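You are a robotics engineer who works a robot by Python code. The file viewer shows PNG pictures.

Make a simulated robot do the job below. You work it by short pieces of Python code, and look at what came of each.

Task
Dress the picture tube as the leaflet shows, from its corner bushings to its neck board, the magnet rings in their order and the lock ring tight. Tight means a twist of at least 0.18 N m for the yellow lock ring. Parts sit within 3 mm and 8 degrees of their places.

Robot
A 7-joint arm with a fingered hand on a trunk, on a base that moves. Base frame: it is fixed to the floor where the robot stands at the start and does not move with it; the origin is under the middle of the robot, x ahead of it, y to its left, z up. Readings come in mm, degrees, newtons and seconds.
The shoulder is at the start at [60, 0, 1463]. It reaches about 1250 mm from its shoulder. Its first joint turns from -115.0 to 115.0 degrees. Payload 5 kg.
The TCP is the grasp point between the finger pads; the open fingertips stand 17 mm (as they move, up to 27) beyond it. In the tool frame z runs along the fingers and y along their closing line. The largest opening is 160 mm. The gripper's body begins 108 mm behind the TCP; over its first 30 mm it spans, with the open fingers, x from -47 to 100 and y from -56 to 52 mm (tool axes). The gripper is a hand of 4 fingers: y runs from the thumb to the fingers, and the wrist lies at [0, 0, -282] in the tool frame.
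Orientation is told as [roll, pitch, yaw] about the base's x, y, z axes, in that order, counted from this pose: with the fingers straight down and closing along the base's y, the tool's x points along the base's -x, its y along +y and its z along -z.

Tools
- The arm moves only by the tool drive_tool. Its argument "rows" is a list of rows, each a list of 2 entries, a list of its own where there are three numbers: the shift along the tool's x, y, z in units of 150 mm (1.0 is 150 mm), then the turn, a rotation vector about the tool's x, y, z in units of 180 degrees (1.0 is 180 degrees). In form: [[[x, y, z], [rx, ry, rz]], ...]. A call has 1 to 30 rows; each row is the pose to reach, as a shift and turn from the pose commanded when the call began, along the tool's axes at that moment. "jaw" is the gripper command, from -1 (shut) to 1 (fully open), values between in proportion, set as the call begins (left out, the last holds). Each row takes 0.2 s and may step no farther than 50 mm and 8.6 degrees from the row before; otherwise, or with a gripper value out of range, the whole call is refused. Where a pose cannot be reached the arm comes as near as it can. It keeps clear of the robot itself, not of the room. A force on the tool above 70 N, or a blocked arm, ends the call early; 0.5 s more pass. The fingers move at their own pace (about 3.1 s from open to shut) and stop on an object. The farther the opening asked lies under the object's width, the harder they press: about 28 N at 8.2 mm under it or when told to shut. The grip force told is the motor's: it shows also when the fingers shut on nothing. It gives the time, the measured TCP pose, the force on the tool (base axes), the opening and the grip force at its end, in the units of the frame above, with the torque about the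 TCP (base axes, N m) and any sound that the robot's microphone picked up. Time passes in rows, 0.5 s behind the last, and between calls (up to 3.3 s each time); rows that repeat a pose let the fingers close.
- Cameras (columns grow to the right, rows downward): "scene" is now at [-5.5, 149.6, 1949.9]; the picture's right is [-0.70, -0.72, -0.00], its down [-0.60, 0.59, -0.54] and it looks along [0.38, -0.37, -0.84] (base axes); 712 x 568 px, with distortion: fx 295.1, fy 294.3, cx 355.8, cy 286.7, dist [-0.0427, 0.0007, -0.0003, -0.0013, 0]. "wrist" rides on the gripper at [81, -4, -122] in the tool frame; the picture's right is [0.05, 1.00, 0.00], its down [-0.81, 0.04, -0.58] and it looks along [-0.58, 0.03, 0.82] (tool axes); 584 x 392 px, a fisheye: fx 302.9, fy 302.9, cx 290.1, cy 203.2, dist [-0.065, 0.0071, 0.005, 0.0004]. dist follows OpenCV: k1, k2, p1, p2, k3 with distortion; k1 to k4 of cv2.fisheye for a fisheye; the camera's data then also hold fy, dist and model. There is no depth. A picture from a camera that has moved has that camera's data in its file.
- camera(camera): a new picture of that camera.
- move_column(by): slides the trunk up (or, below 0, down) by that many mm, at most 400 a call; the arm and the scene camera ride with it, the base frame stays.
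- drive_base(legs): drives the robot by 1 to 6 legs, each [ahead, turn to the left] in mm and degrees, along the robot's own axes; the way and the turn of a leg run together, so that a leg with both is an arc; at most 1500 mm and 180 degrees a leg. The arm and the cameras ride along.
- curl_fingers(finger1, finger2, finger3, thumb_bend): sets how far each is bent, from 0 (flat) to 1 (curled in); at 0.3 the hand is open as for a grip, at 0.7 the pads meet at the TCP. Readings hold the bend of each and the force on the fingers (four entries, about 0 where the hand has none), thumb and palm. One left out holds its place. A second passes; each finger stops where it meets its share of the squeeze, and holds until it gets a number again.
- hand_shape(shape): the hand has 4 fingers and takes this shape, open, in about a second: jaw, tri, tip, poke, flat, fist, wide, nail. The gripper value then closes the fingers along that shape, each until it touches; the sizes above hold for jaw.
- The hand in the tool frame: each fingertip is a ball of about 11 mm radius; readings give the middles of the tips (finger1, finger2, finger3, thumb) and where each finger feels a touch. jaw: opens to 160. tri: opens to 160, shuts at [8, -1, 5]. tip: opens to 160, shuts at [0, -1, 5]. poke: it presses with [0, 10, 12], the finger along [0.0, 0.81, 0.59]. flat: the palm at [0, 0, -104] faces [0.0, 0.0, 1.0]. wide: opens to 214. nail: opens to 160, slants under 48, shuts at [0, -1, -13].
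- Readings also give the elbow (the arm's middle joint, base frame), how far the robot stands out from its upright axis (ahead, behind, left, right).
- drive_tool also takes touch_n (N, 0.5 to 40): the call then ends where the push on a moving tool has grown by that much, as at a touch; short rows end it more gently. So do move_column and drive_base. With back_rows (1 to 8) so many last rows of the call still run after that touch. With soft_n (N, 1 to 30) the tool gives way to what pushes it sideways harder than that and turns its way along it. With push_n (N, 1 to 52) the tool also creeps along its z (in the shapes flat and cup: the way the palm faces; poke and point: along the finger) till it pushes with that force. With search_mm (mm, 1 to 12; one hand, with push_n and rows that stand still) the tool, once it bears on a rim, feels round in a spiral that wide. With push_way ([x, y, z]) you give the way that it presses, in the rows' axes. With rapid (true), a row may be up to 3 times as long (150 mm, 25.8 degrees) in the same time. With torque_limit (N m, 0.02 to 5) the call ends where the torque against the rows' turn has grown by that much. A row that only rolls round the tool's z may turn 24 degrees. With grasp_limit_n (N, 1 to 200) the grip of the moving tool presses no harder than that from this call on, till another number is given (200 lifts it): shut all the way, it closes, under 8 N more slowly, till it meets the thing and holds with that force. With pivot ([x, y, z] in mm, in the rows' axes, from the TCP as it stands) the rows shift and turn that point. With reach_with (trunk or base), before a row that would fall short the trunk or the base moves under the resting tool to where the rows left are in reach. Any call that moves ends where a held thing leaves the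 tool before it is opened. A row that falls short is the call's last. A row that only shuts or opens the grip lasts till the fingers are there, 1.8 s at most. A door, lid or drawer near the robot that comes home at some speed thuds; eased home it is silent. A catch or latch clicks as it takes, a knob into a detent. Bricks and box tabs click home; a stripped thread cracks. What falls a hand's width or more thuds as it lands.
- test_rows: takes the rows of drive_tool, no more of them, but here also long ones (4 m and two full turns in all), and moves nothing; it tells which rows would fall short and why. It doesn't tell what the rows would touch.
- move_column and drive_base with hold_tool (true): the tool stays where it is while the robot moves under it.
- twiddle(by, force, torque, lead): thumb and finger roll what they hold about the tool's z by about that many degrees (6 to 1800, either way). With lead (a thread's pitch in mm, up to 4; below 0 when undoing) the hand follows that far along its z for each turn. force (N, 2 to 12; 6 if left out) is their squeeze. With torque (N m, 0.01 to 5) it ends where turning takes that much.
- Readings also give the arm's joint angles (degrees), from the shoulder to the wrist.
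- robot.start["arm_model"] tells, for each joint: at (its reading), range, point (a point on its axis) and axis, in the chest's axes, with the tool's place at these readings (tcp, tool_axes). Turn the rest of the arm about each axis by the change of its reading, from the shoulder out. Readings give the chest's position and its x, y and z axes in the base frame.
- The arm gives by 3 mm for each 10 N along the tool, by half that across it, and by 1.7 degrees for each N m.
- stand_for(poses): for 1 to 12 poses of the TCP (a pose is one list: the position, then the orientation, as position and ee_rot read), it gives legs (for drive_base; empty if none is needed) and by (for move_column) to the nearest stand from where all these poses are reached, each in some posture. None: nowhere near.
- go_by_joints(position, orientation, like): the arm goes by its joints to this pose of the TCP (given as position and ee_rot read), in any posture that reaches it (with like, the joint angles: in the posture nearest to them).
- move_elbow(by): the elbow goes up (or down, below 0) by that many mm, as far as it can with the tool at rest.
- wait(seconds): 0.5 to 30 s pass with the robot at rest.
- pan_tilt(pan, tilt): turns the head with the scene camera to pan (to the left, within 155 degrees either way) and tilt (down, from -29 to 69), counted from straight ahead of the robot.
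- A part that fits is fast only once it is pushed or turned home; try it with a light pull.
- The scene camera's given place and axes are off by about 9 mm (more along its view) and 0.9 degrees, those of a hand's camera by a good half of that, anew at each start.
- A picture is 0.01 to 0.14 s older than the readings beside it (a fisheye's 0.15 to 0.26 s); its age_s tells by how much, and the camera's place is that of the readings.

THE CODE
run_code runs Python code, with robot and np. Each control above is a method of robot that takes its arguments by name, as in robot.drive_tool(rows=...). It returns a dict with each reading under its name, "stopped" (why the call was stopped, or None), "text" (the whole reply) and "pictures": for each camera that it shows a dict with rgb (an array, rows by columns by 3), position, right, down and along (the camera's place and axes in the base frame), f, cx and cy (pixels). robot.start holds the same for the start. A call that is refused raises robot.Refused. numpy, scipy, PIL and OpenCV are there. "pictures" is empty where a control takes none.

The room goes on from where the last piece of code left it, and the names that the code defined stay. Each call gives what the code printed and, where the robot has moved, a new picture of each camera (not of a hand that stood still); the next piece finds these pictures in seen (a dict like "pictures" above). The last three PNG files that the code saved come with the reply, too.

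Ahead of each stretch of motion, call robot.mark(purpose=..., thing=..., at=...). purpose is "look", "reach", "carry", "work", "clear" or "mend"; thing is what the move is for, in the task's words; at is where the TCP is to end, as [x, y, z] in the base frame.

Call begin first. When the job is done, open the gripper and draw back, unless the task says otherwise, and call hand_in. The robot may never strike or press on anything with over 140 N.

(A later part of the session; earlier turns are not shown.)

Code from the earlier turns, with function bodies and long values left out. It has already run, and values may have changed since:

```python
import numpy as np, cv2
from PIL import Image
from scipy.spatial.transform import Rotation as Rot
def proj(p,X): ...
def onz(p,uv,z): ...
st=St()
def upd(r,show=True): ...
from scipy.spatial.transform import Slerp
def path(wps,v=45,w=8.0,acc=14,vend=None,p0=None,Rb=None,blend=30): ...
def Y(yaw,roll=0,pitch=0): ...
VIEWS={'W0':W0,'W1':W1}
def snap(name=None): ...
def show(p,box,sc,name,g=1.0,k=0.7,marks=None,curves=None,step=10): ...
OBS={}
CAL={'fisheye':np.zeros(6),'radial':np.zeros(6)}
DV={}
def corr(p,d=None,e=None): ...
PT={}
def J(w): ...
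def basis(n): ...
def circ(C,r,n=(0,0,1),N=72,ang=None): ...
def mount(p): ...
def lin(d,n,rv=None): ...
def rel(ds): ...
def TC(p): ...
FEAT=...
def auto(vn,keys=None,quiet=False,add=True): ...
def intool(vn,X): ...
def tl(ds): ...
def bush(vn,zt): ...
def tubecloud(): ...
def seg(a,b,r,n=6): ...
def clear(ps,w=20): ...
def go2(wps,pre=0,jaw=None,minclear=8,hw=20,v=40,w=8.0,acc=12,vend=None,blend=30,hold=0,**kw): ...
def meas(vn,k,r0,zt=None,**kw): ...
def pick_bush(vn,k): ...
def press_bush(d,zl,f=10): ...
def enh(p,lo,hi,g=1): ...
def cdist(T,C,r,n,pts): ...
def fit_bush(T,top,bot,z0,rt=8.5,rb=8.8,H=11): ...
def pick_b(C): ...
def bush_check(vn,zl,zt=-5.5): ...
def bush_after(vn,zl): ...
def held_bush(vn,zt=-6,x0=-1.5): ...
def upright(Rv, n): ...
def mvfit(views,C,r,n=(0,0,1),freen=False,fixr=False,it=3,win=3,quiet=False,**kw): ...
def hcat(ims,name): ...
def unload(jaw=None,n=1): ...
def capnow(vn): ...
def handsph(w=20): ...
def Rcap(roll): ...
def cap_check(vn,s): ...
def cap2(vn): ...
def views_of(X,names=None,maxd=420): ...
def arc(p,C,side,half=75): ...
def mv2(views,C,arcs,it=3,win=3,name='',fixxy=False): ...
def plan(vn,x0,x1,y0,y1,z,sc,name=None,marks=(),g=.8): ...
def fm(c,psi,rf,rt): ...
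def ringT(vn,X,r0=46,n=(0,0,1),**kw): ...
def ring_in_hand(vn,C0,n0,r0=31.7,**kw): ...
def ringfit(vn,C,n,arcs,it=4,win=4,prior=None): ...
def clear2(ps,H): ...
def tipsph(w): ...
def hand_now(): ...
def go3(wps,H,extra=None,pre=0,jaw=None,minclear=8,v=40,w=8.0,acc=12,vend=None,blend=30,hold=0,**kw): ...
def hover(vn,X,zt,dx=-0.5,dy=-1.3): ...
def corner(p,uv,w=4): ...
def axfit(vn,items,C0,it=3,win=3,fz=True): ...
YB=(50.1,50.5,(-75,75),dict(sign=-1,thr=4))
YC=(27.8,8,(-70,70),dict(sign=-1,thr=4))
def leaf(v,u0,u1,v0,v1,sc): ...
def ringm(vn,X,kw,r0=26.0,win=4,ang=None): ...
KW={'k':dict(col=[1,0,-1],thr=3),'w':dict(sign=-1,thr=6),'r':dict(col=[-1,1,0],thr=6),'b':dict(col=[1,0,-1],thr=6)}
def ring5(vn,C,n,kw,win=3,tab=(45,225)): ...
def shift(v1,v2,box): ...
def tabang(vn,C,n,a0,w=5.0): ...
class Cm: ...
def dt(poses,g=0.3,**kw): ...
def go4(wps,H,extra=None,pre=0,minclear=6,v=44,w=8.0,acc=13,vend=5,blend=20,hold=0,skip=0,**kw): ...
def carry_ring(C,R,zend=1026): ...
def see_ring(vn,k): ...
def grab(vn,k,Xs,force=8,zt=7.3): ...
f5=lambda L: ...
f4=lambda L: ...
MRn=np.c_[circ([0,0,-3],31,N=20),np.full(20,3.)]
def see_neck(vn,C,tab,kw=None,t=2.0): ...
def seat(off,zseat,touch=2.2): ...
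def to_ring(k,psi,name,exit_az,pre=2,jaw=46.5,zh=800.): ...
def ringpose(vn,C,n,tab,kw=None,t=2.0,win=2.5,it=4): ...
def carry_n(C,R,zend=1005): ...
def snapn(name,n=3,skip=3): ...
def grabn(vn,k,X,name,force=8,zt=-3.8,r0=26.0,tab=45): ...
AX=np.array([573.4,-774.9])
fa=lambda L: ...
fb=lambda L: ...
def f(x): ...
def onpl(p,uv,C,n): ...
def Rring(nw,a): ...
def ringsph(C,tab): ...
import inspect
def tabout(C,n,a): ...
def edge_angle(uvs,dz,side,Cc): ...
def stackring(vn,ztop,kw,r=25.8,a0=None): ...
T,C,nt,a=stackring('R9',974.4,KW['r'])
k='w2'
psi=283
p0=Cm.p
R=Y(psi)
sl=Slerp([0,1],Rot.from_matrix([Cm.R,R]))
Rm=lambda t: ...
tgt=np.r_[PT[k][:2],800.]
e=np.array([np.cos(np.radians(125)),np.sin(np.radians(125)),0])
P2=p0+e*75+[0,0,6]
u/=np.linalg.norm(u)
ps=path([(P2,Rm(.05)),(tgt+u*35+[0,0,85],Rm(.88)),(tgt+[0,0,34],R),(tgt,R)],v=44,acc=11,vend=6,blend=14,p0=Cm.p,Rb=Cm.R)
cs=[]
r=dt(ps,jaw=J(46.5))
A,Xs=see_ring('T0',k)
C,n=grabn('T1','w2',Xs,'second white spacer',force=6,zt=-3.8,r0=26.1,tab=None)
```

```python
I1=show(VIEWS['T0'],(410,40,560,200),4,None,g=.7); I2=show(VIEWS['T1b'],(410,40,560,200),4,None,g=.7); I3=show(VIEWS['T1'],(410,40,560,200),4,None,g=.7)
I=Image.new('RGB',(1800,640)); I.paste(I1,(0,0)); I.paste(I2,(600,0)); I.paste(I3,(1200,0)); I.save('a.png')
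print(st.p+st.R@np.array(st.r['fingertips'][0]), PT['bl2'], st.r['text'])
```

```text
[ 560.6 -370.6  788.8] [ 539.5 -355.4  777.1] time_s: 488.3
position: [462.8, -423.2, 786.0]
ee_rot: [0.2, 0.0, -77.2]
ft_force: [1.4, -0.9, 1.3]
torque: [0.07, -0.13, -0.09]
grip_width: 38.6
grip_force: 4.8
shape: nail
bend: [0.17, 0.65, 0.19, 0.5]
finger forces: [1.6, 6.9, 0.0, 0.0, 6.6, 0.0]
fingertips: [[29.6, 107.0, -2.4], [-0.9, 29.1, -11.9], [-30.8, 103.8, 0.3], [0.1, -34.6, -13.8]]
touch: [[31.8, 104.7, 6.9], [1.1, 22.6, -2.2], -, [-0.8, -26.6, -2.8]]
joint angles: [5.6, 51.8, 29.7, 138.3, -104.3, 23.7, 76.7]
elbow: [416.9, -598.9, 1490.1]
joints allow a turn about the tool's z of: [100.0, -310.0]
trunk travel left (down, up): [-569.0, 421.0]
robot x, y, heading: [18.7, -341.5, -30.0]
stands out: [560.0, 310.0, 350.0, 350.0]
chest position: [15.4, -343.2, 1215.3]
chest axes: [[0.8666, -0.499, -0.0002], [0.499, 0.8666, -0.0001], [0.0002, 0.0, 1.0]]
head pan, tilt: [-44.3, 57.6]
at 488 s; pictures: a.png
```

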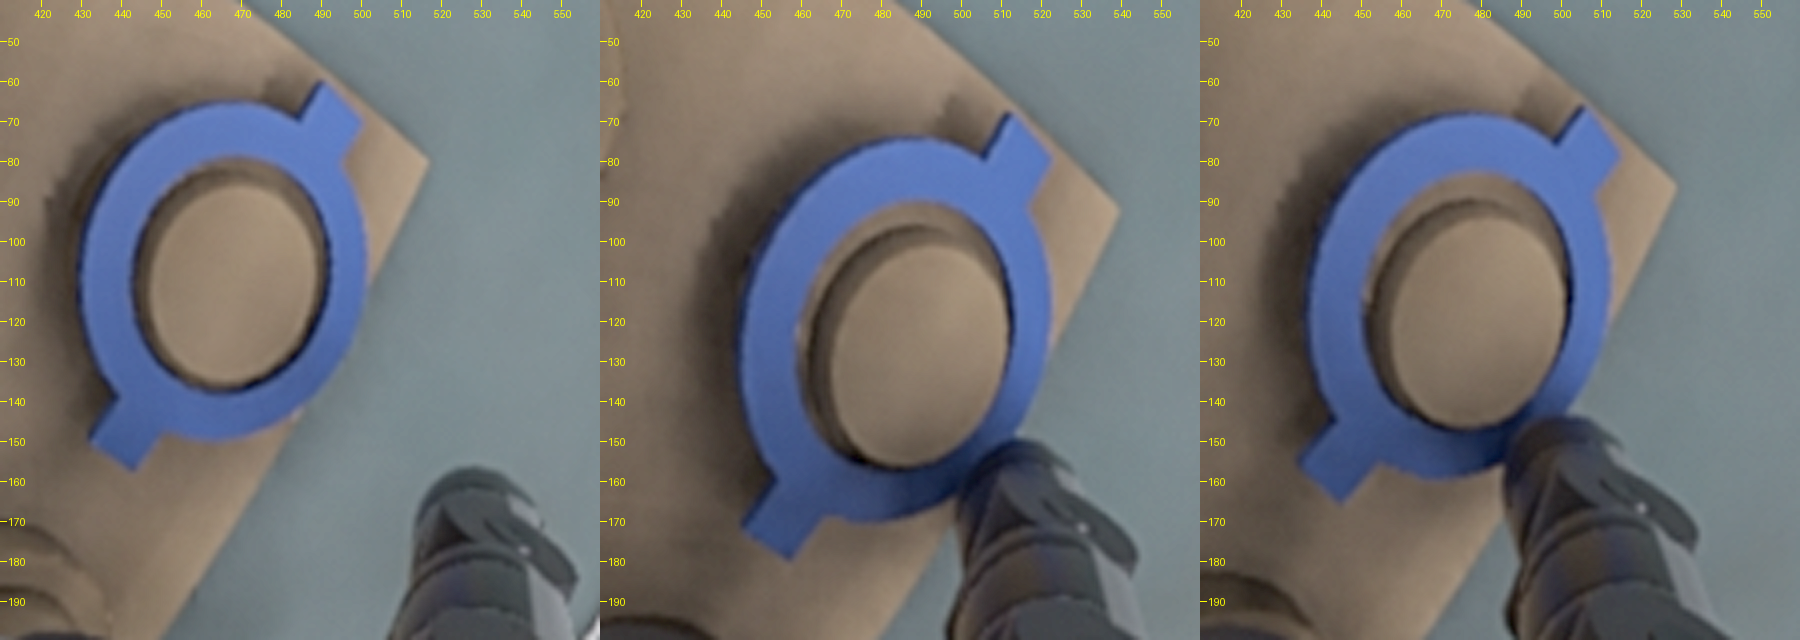

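```python
R=Y(283); xy=AX-(R@C)[:2]; p0=Cm.p; u=(p0[:2]-xy); u/=np.linalg.norm(u)
wps=[(p0+[0,0,34],Cm.R),(np.r_[xy+u*100,1022],R),(np.r_[xy+u*24,1046],R),(np.r_[xy,1040],R),(np.r_[xy,1005],R)]
r=go4(wps,hand_now(),MRn,v=40,acc=7,vend=5,blend=13,skip=3); print(r['joint angles'],r['fingertips'])
C2,n2,off=see_neck('T2',C,None,KW['w'],t=.5)
```

```text
rows 18 clear (np.float64(24.5), 29, [0.0, -32.0, -14.0, 13.0]) (np.float64(18.0), 13, [-31.0, 0.0, -3.0, 3.0])
t 492.3 p [574.7, -774.1, 1003.8] e [-0.1, 0.0, -77.0] F [-0.4, -0.3, 0.6] T [0.01, -0.01, -0.02] w 38.4 g 4.9 stop None
   ff [0.1, 7.4, 0.0, 0.0, 7.4, 0.1] 
[45.7, 45.7, 52.1, 105.5, -45.5, 52.5, -14.9] [[30.4, 103.6, -0.1], [-0.9, 29.1, -11.9], [-30.8, 103.8, 0.3], [0.1, -34.6, -13.8]]
T2 [-0.1 -1.2 -4.8] [-0.011, -0.014, 1.0] 0.21 [29, 24, 30, 30, 19, 30]
T2 axis [-1.31, -1.78, 62.51] res 0.17 [40, 38]
axis at ring [-1.3 -1.9 -4.8] offset [-1.21, -0.72, 0.0] tabs None axis in readings [ 573.2 -775.8 1008.6]
at 492 s; pictures: scene, wrist, a.png
```

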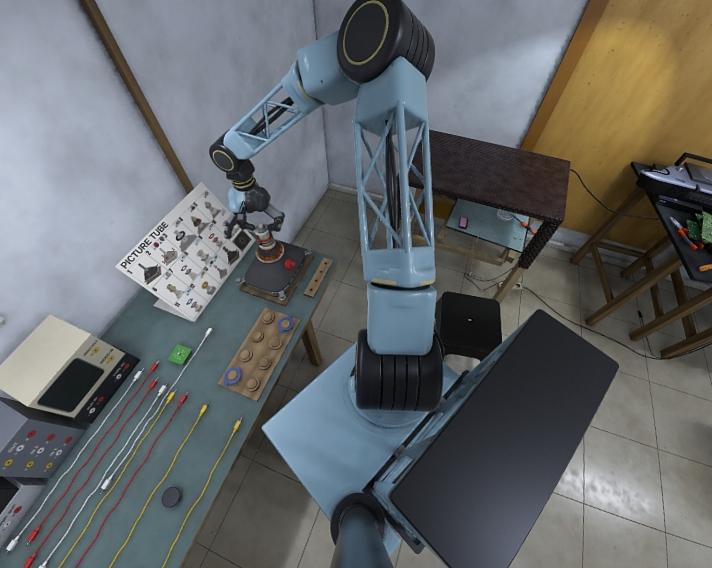

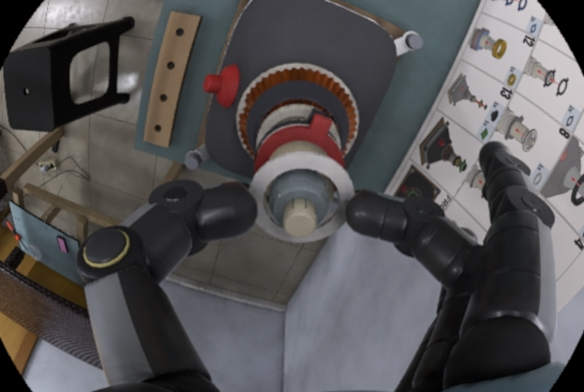

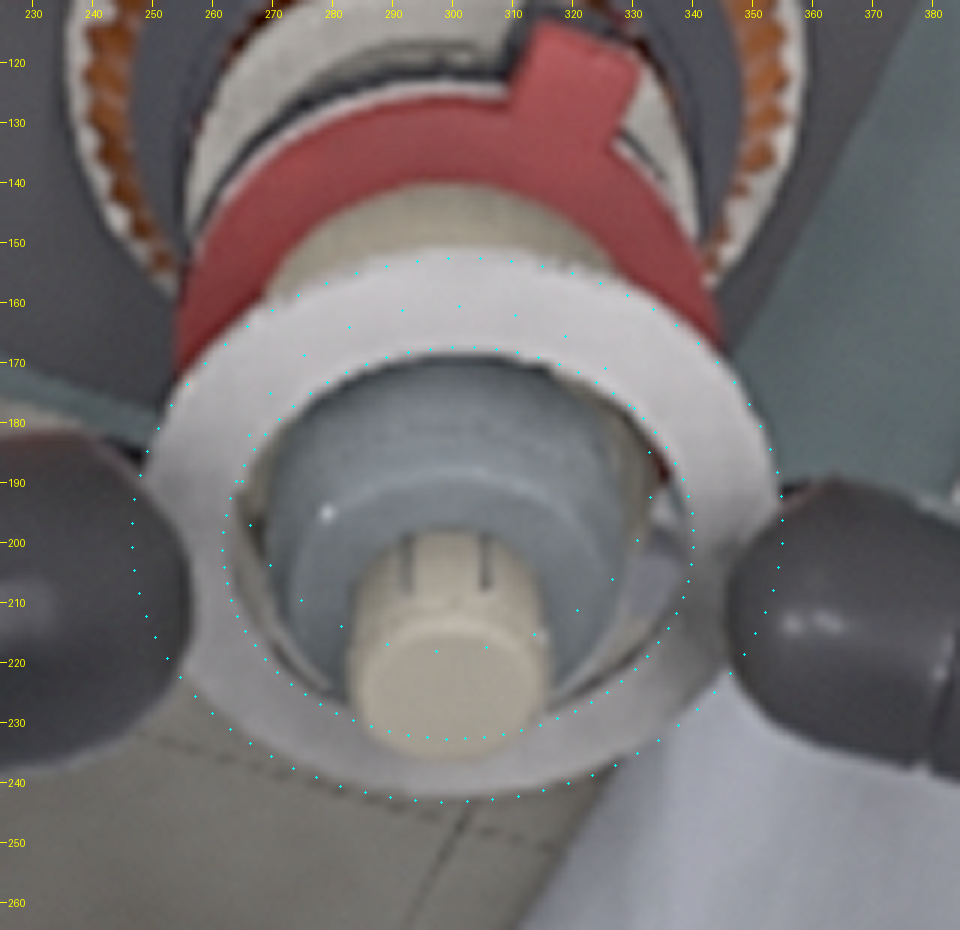

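```python
r=seat([-0.6,-0.55],974.5)
p=snapn('T3',skip=1); show(p,(225,110,385,265),6,'a.png',g=.7); print(r['fingertips'])
```

```text
t 495.0 p [575.0, -774.0, 974.2] e [0.0, 0.0, -77.0] F [1.7, 0.6, 0.8] T [-0.01, 0.02, 0.01] w 30.2 g 6.4 stop stopped in row 11: the force on the tool changed by as much as was asked; the commanded pose now lies on the row's line, as far along as the tool got
   ff [0.1, 2.9, 0.0, 0.1, 4.9, 0.1] 
[[30.6, 100.8, 0.8], [0.2, 23.5, -13.6], [-29.8, 102.2, 1.0], [1.0, -29.2, -14.4]]
at 495 s; pictures: scene, wrist, a.png
```

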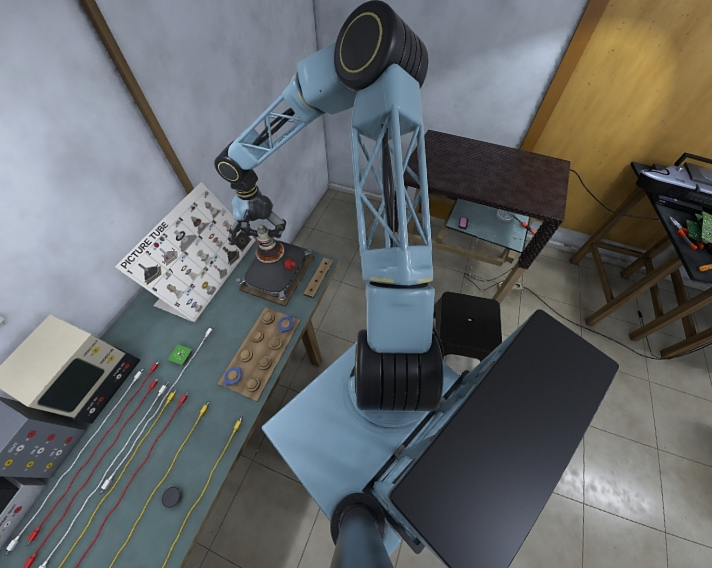

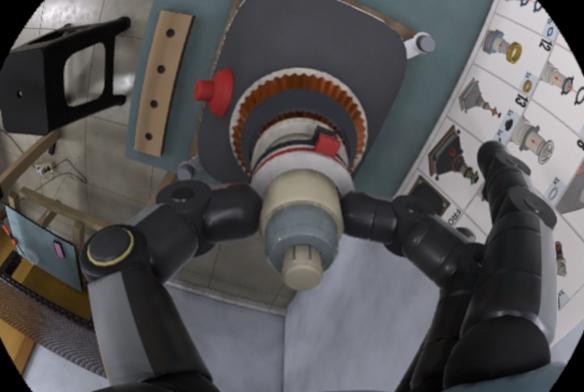

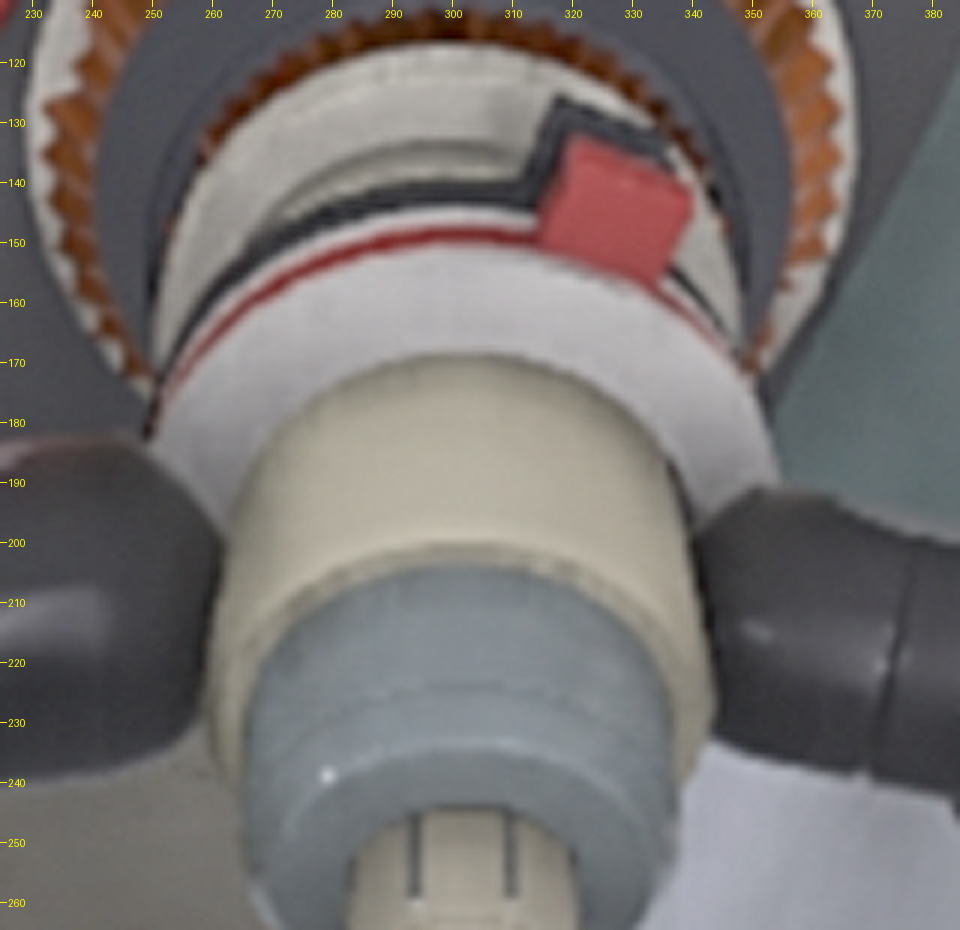

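```python
print({k:v.round(0).tolist() for k,v in PT.items() if k[0] in 'hwrbk'})
robot.mark(purpose='clear',thing='second white spacer',at=[575,-774,994])
r=to_ring('bl1',265.5,'first blue ring',103,pre=2)
A,Xs=see_ring('U0','bl1'); nt=st.R.T@[0,0,-1.]; print(tabang('U0',Xs,nt,0))
```

```text
{'w1': [521.0, -576.0, 777.0], 'bl1': [449.0, -570.0, 777.0], 'r1': [526.0, -503.0, 777.0], 'k1': [455.0, -497.0, 776.0], 'k2': [533.0, -429.0, 776.0], 'w2': [462.0, -423.0, 777.0], 'bl2': [540.0, -355.0, 777.0], 'r2': [468.0, -349.0, 777.0], 'b1': [415.0, -731.0, 781.0], 'b2': [412.0, -775.0, 782.0], 'b3': [407.0, -821.0, 781.0], 'b4': [403.0, -866.0, 781.0], 'holder': [665.0, -590.0, 801.0], 'rubber': [630.0, -494.0, 761.0], 'h1': [415.0, -731.0, 771.0], 'h2': [411.0, -776.0, 771.0], 'h3': [408.0, -821.0, 771.0], 'h4': [404.0, -865.0, 771.0], 'bNL': [491.0, -654.0, 823.0], 'rubtop': [631.0, -493.0, 767.0]}
[4.4, 8.6, 25.3, 46.8, 52.2, 54.7, 56.4] 39.0
t 499.1 p [448.3, -568.8, 801.9] e [0.1, 0.2, -94.3] F [-0.6, 0.8, -0.5] T [0.02, 0.01, 0.0] w 47.9 g 0.0 stop None
   ff [0.1, 0.1, 0.0, 0.0, 0.0, 0.1] 
[17.0, 46.7, 21.1, 135.0, -88.2, 15.0, 60.5] [[29.9, 123.6, -13.5], [0.6, 34.5, -11.8], [-30.4, 124.8, -15.3], [-0.4, -35.9, -13.8]]
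U0 ring [-3.1, 1.37, 24.55] r 26.12 res 0.08 64 -> by size [-2.71, 1.33, 23.87]
(np.float64(0.5), np.float64(85.2))
at 499 s; pictures: scene, wrist, a.png
```

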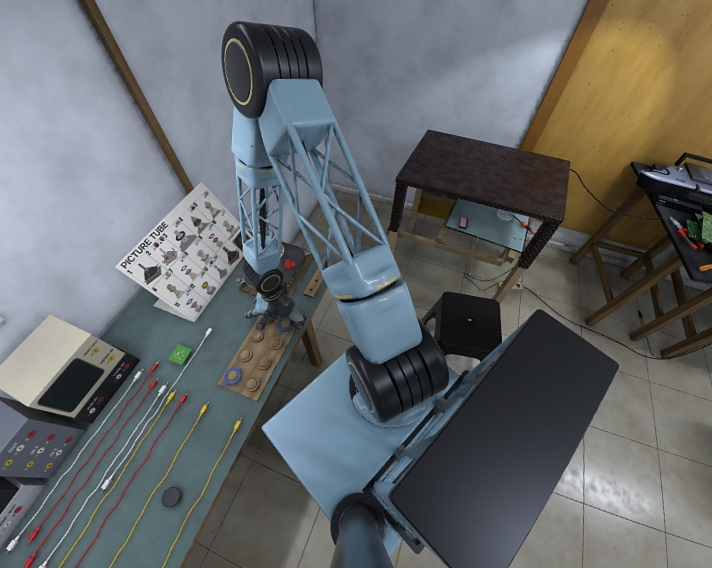

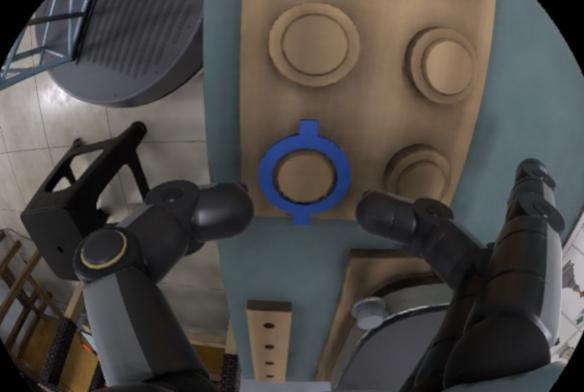

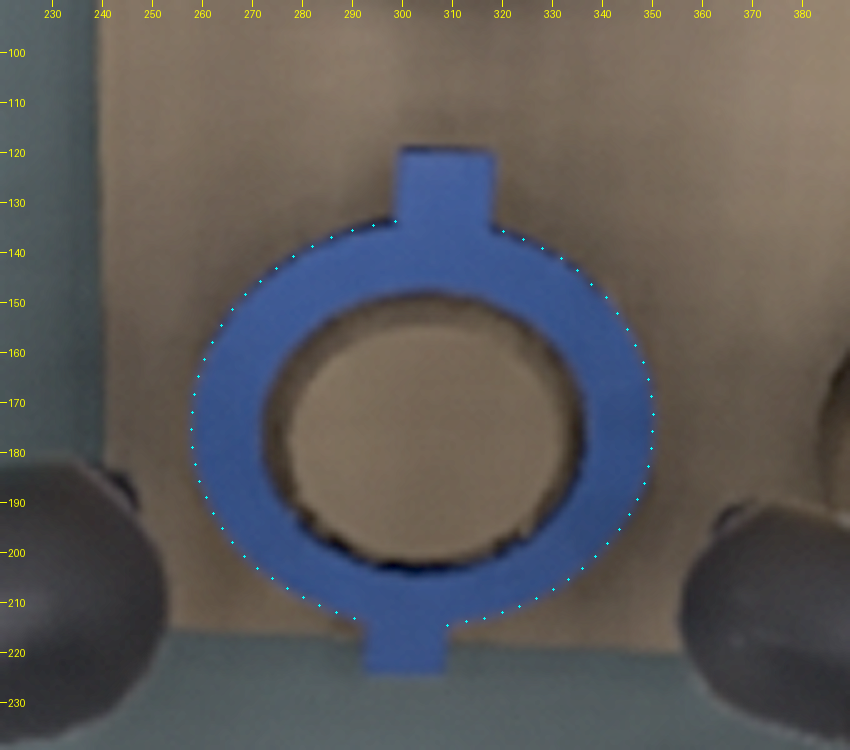

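```python
C,n=grabn('U1','bl1',Xs,'first blue ring',force=6,zt=-3.6,r0=26.0,tab=0)
```

```text
t 500.2 p [449.6, -572.2, 773.4] e [0.0, 0.2, -94.3] F [0.3, 0.9, 0.5] T [0.0, 0.03, 0.02] w 47.9 g 0.0 stop None
   ff [0.1, 0.0, 0.0, 0.1, 0.1, 0.1] 
U1a ring [0.35, -1.03, -3.6] r 26.49 res 0.25 12 -> by size [1.84, -1.16, -5.78]
t 500.9 p [452.4, -569.6, 772.9] e [0.1, 0.1, -94.3] F [0.8, 1.0, 0.8] T [-0.03, 0.05, 0.01] w 47.9 g 0.0 stop None
   ff [0.0, 0.1, 0.0, 0.0, 0.0, 0.1] 
t 502.4 p [450.6, -569.5, 773.7] e [0.2, 0.1, -94.3] F [-1.0, 0.1, 3.6] T [-0.02, -0.11, 0.01] w 40.9 g 5.0 stop None
   ff [0.1, 6.5, 0.9, 0.0, 7.3, 0.1] 
[[29.9, 107.4, -1.7], [0.6, 31.7, -12.3], [-29.8, 105.7, -0.8], [-0.5, -34.9, -14.1]]
U1b ring [-0.13, -0.69, -3.6] r 25.88 res 0.12 51 -> by size [-0.52, -0.65, -3.04]
t 503.7 p [451.9, -569.6, 784.4] e [0.1, 0.2, -94.3] F [0.7, -0.6, 0.2] T [0.05, 0.0, -0.02] w 39.8 g 5.0 stop None
   ff [0.0, 7.5, 0.0, 0.0, 7.2, 0.1] 
[[30.0, 104.9, 0.6], [-0.2, 30.6, -11.2], [-30.4, 104.3, 0.0], [-0.5, -34.9, -14.1]]
U1 [-1.2 -0.4 -2.5] [0.002, -0.016, 1.0] 0.2 [30, 30, 30, 30, 30, 30, 30, 30]
tabs (np.float64(3.25), np.float64(82.5))
at 504 s; pictures: scene, wrist, a.png
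```

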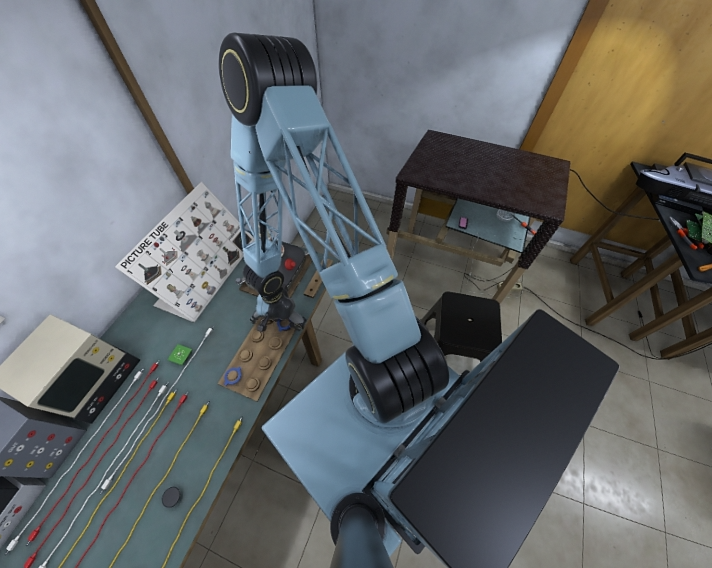

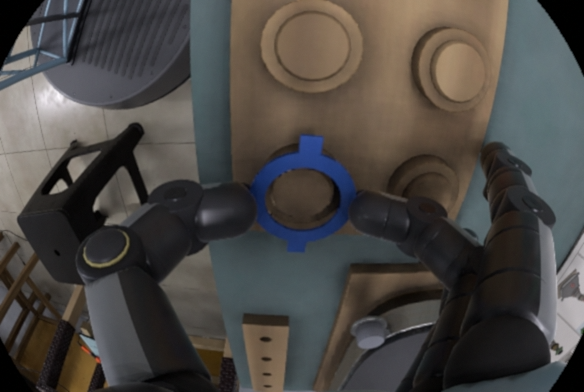

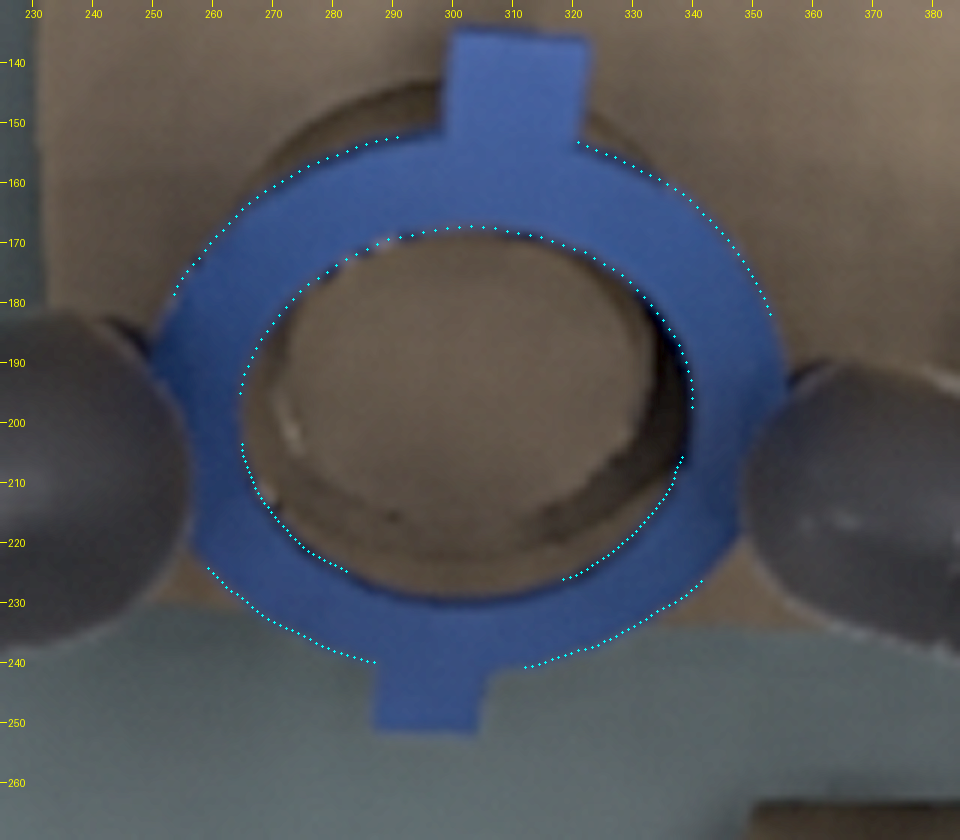

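```python
R=Y(269.8); xy=AX-(R@C)[:2]; p0=Cm.p; u=(p0[:2]-xy); u/=np.linalg.norm(u)
wps=[(p0+[0,0,40],Cm.R),(np.r_[xy+u*115,1015],R),(np.r_[xy+u*28,1046],R),(np.r_[xy,1040],R),(np.r_[xy,1005],R)]
r=go4(wps,hand_now(),MRn,v=38,acc=8,vend=5,blend=13,skip=3); print(r['joint angles'],r['fingertips'])
C2,n2,off=see_neck('U2',C,3.25,KW['b'],t=2)
```

```text
rows 16 clear (np.float64(24.6), 25, [0.0, 31.0, -12.0, 11.0]) (np.float64(17.6), 11, [-25.0, 18.0, -3.0, 3.0])
t 507.4 p [574.2, -774.7, 1004.2] e [-0.1, 0.2, -90.3] F [0.2, 1.3, -0.1] T [0.0, 0.04, 0.02] w 39.9 g 5.2 stop None
   ff [0.0, 7.9, 0.0, 0.0, 7.0, 0.1] 
[44.9, 45.1, 50.4, 105.3, -43.9, 51.7, -3.2] [[30.0, 104.9, 0.6], [0.6, 30.2, -11.3], [-30.4, 104.6, 0.0], [0.5, -34.5, -13.9]]
U2 [-0.9 -0.4 -2.8] [0.001, -0.008, 1.0] 0.22 [30, 30, 30, 30, 30, 30, 30, 28]
U2 axis [-0.41, -1.35, 62.82] res 0.19 [40, 40]
axis at ring [-0.2 -1.5 -2.8] offset [0.73, -1.08, 0.0] tabs (np.float64(3.25), np.float64(86.5)) axis in readings [ 572.7 -774.9 1007. ]
at 507 s; pictures: scene, wrist, a.png
```

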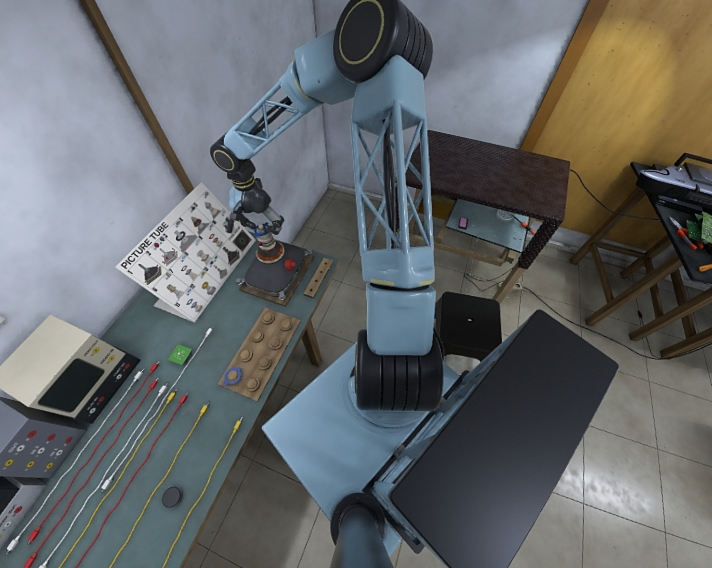

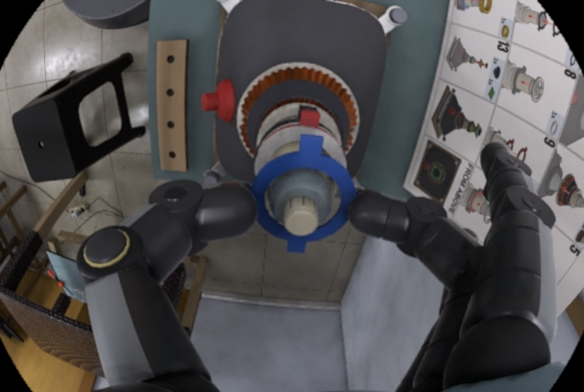

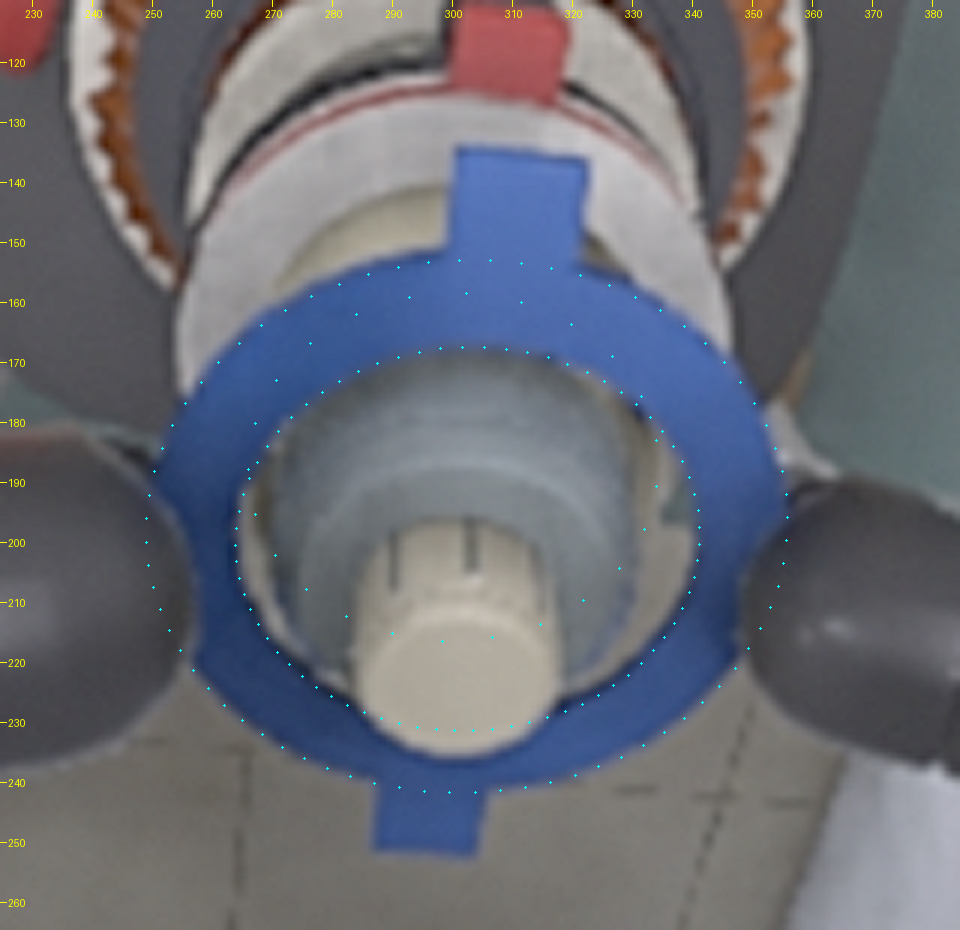

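```python
r=seat([0.45,-0.75],977.0)
p=snapn('U3',skip=1); show(p,(225,110,385,265),6,'a.png',g=.7); print(r['fingertips'])
```

```text
t 509.8 p [574.1, -772.6, 979.6] e [-0.1, 0.2, -90.1] F [0.4, 0.5, -0.5] T [-0.03, -0.02, -0.02] w 39.9 g 5.1 stop stopped in row 10: the force on the tool changed by as much as was asked; the commanded pose now lies on the row's line, as far along as the tool got
   ff [0.1, 9.1, 0.0, 0.1, 8.1, 0.1] 
[[30.0, 104.9, 0.6], [0.6, 30.2, -11.3], [-30.4, 104.6, 0.0], [0.5, -34.5, -13.9]]
at 510 s; pictures: scene, wrist, a.png
```

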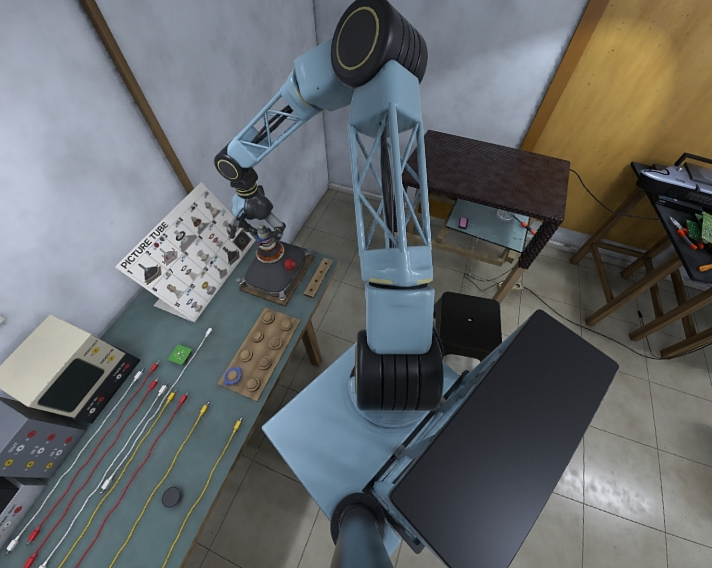

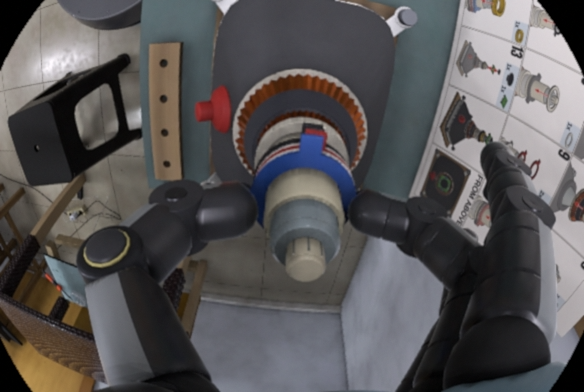

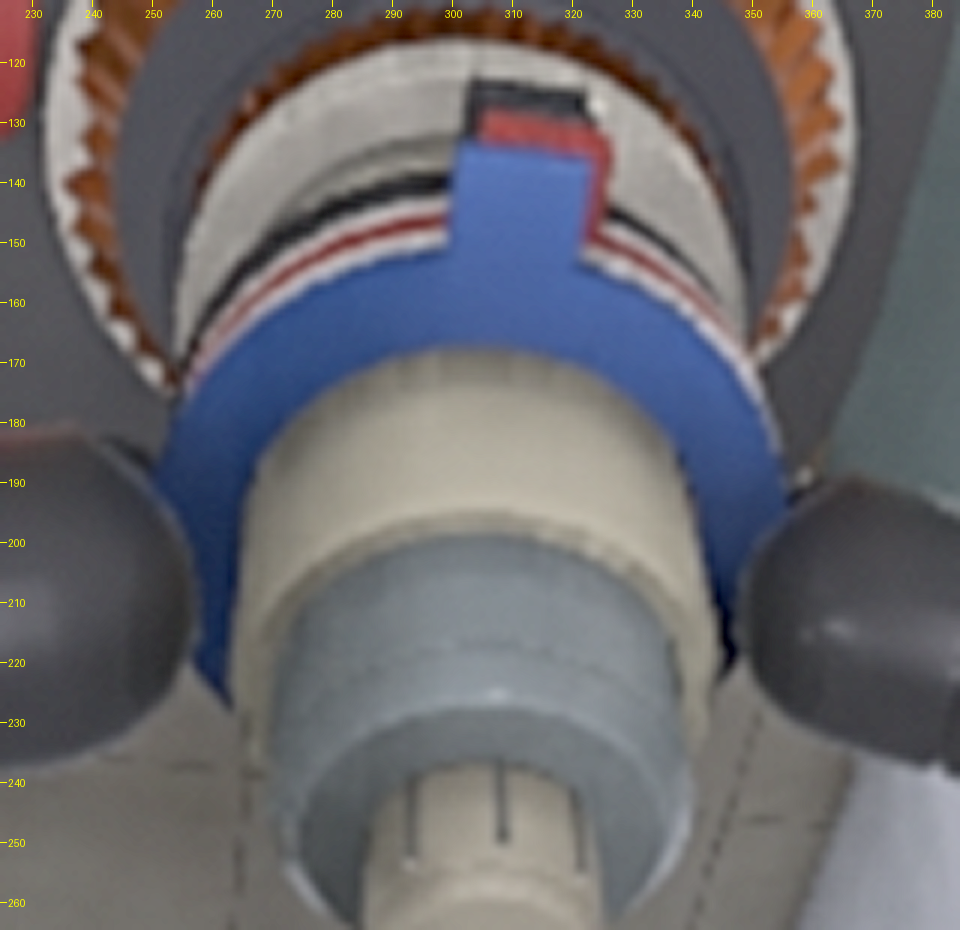

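```python
s=snap('sU','scene') if 'cam' in str(inspect.signature(snap)) else None
```

```text
at 510 s; pictures: none, as the robot has not moved
```

```python
def scn(n=4):
    ps=[robot.camera(camera='scene')['pictures']['scene'] for _ in range(n)]
    p=dict(ps[-1]); p['rgb']=np.mean([q['rgb'].astype(float) for q in ps],0).round().astype(np.uint8); return p
S=scn(); print(S['model'], CAL.keys()); Sc=corr(S)
mk=[]
for psi in (288,):
    R=Y(psi)
    for t in ([30,124,0],[-30,124,0],[30,100,0],[-30,100,0],[0,-60,0],[0,55,0]):
        q=PT['bl2']+R@np.array(t); mk.append((q[0],q[1],11))
plan(Sc,380,820,-520,120,765,1.8,'a.png',marks=mk)
```

```text
radial dict_keys(['fisheye', 'radial'])
at 510 s; pictures: a.png
```

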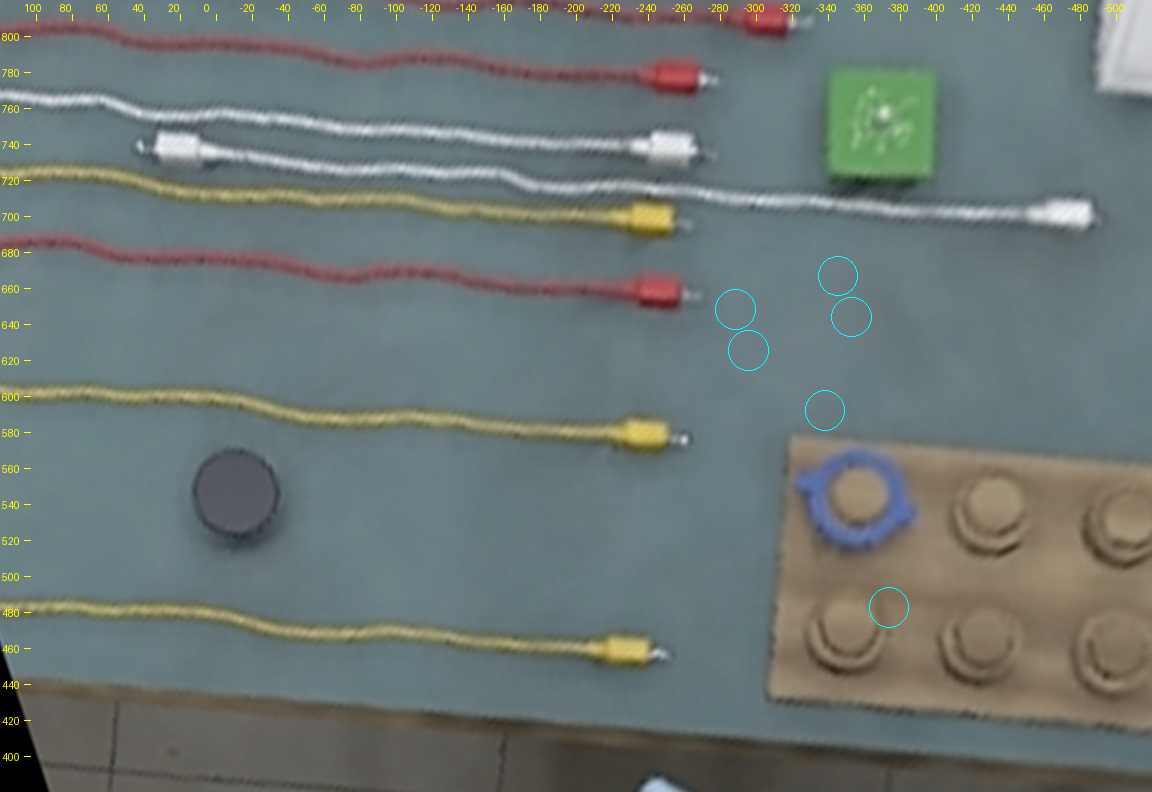

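```python
robot.mark(purpose='clear',thing='first blue ring',at=[574,-773,999])
r=to_ring('bl2',286,'second blue ring',90,pre=2)
A,Xs=see_ring('W0','bl2'); nt=st.R.T@[0,0,-1.]; print(tabang('W0',Xs,nt,34))
T,Cq,nq,Es=ringpose('W0',Xs,nt,34,KW['b'])
```

```text
[5.7, 8.9, 25.7, 57.4, 89.0, 119.1, 132.5] 89.0
t 514.5 p [539.1, -355.0, 800.8] e [0.0, 0.0, -73.7] F [0.1, -0.6, 0.8] T [-0.02, -0.01, 0.0] w 48.9 g 0.1 stop None
   ff [0.0, 0.0, 0.0, 0.1, 0.0, 0.1] 
[-5.1, 50.4, 30.4, 129.4, -79.6, 23.3, 58.2] [[30.6, 121.8, -11.6], [-0.5, 33.8, -11.1], [-30.3, 124.1, -15.0], [0.6, -36.3, -14.0]]
Traceback (most recent call last):
  File "code182", line 11, in see_ring
    p=snapn(vn); auto(vn,quiet=True); BA(False); X=intool(vn,[*PT[k][:2],777.0]); A,Xs,E=ringm(vn,X,KW[k[0]])
                                                                                         ~~~~~^^^^^^^^^^^^^^^
  File "code173", line 4, in ringm
    a=fitc(T,X,r0,n=nt,win=win,ang=ang,**kw); Xs=T['position']+(a[0]-T['position'])*r0/a[1]
  File "code18", line 33, in fitc
    E=edges(p,C,r,n,win=win if k==0 else min(win,2.0),**kw); d=ray(p,E); o=p['position']
                                                               ~~~^^^^^
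  File "code2", line 12, in ray
    n=n.reshape(-1,2); d=np.c_[n,np.ones(len(n))]@camR(p).T
      ^^^^^^^^^
AttributeError: 'NoneType' object has no attribute 'reshape'
at 514 s; pictures: scene, wrist
```

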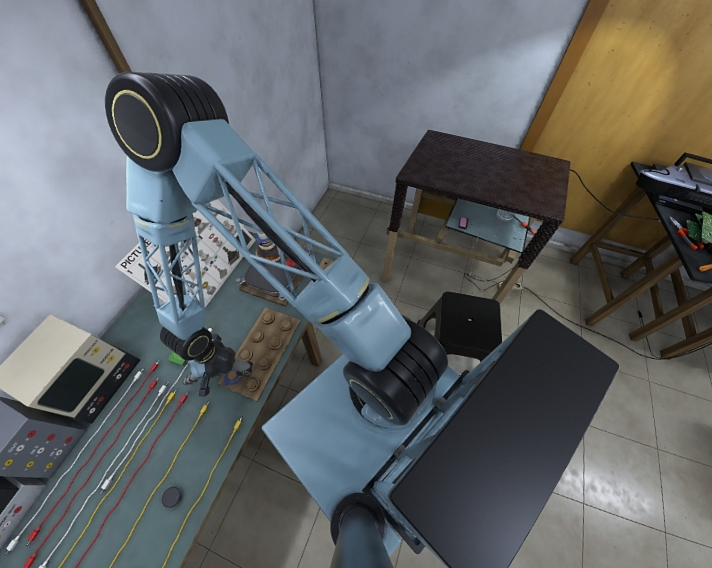

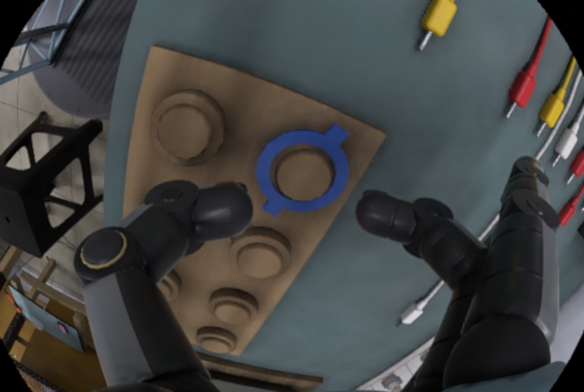

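```python
print(PT['bl2'], intool('W0',[*PT['bl2'][:2],777.0]))
p=VIEWS['W0']; T=TC(p); nt=st.R.T@[0,0,-1.]
X0=onz(T,np.array([302.5,171.]),24.0); print(X0)
A,Xs,E=ringm('W0',X0,KW['b']); print(tabang('W0',Xs,nt,36))
T,Cq,nq,Es=ringpose('W0',Xs,nt,36,KW['b'])
show(p,(220,90,390,240),5,'a.png',g=.7,curves=Es)
```

```text
[ 539.5 -355.5  777. ] [-574.3  187.2  435. ]
[ 1.1 -0.  24. ]
W0 ring [-0.23, -0.15, 24.0] r 25.96 res 0.1 65 -> by size [-0.35, -0.14, 24.23]
(np.float64(34.25), np.float64(72.0))
W0 [-0.6 -0.1 23.7] [0.01, 0.002, 1.0] 0.14 [30, 30, 30, 30, 30, 30, 30]
at 514 s; pictures: a.png
```

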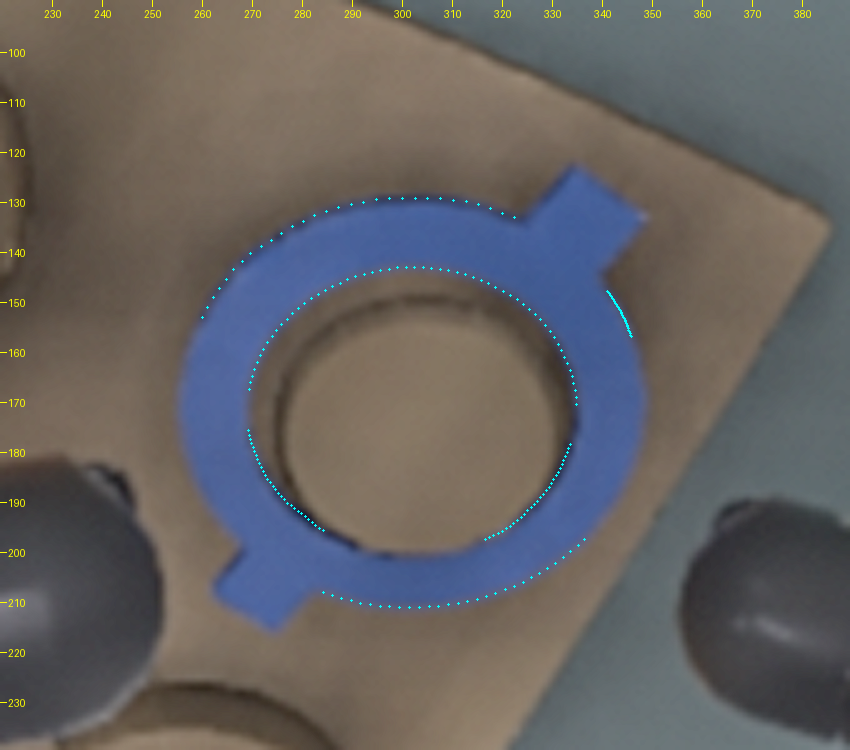

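```python
print(DV.get('W0'),CAL['fisheye'],[k for k in OBS if 'W0' in OBS[k]])
def grabn2(vn,k,X,name,force=6,zt=-3.6,r0=26.0,tab=45):
    d=np.r_[X[:2]-[-0.7,-0.3],0]; D=X[2]-zt
    r=dt([(Cm.p+Cm.R@(d*f+[0,0,z]),Cm.R) for f,z in ((.7,8),(1,17),(1,D-3),(1,D))],g=0)
    p=snapn(vn+'a',skip=1); A,X1,E=ringm(vn+'a',[-0.5,-0.2,zt],KW[k[0]],r0=r0,win=8)
    assert len(E)>35
    e=X1-[-0.7,-0.3,zt]; e=e*[abs(e[0])>1.6,abs(e[1])>2,e[2]>1.5 or e[2]<-2.2]*0.6
    if np.linalg.norm(e)>0: dt([(Cm.p+Cm.R@e,Cm.R)],g=0)
    r=dt([(Cm.p,Cm.R)]*3,jaw=-1,grasp_limit_n=force,g=0); print(r['fingertips']); FEAT.pop(k,None)
    p=snapn(vn+'b',skip=1); ringm(vn+'b',[-0.5,0,zt],KW[k[0]],r0=r0)
    assert r['finger forces'][1]>1.5 and r['grip_width']>36
    robot.mark(purpose='carry',thing=name,at=[573,-774,980])
    r=dt([(Cm.p+[0,0,z],Cm.R) for z in (1.5,3.5,7,12)],g=0); print(r['fingertips'])
    p=snapn(vn,skip=1); T,C,n,Es=ringpose(vn,[0,-0.3,-3],[0,0,1],tab,KW[k[0]],t=2 if tab is not None else .5)
    if tab is not None: print('tabs',tabang(vn,C,n,tab))
    show(p,(225,130,385,270),6,'a.png',g=.7,curves=Es); return C,n
C,n=grabn2('W1','bl2',Xs,'second blue ring',tab=34.25)
```

```text
[-673.   267.6 -319.5   -0.7   41.1  -60. ] [-4.9  0.3 -2.2  0.3 -0.9  0.2] ['w1', 'bl1', 'r1', 'k1', 'k2', 'w2', 'bl2', 'r2', 'lugNL', 'b1', 'b3', 'b4', 'anode', 'holder', 'yoke', 'pin', 'trayFR', 'trayNR', 'trayNL']
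t 515.6 p [540.3, -353.9, 773.3] e [-0.1, 0.1, -73.9] F [-0.7, -0.2, -0.4] T [0.0, 0.0, 0.01] w 48.9 g 0.2 stop None
   ff [0.0, 0.0, 0.1, 0.0, 0.0, 0.1] 
W1a ring [2.89, -1.1, -3.59] r 25.69 res 0.11 62 -> by size [1.95, -1.01, -2.17]
t 516.1 p [540.9, -353.1, 773.2] e [0.0, 0.0, -73.9] F [0.2, -0.5, -0.1] T [0.0, 0.0, -0.01] w 48.9 g 0.0 stop None
   ff [0.0, 0.0, 0.0, 0.0, 0.0, 0.0] 
t 517.6 p [538.9, -352.0, 774.3] e [0.1, 0.0, -73.9] F [-0.2, -0.2, 3.4] T [0.02, 0.0, 0.0] w 40.4 g 4.8 stop None
   ff [0.1, 6.2, 0.0, 0.0, 6.4, 0.1] 
[[29.3, 106.9, -2.3], [0.0, 30.5, -12.2], [-30.5, 104.8, -0.2], [-0.2, -34.9, -14.7]]
W1b ring [-0.12, -1.16, -3.6] r 25.97 res 0.13 51 -> by size [-0.21, -1.15, -3.47]
t 518.9 p [538.0, -353.2, 783.8] e [0.0, 0.0, -73.9] F [0.1, -1.3, 0.0] T [0.0, -0.05, 0.02] w 39.6 g 5.6 stop None
   ff [0.0, 6.7, 0.1, 0.0, 6.9, 0.1] 
[[29.5, 104.0, -0.5], [0.0, 30.5, -12.2], [-30.2, 103.9, -0.5], [0.3, -33.1, -14.3]]
W1 [-0.6 -0.9 -3.3] [0.009, -0.012, 1.0] 0.27 [30, 29, 30, 30, 30, 30, 30]
tabs (np.float64(37.25), np.float64(68.9))
at 519 s; pictures: scene, wrist, a.png
```

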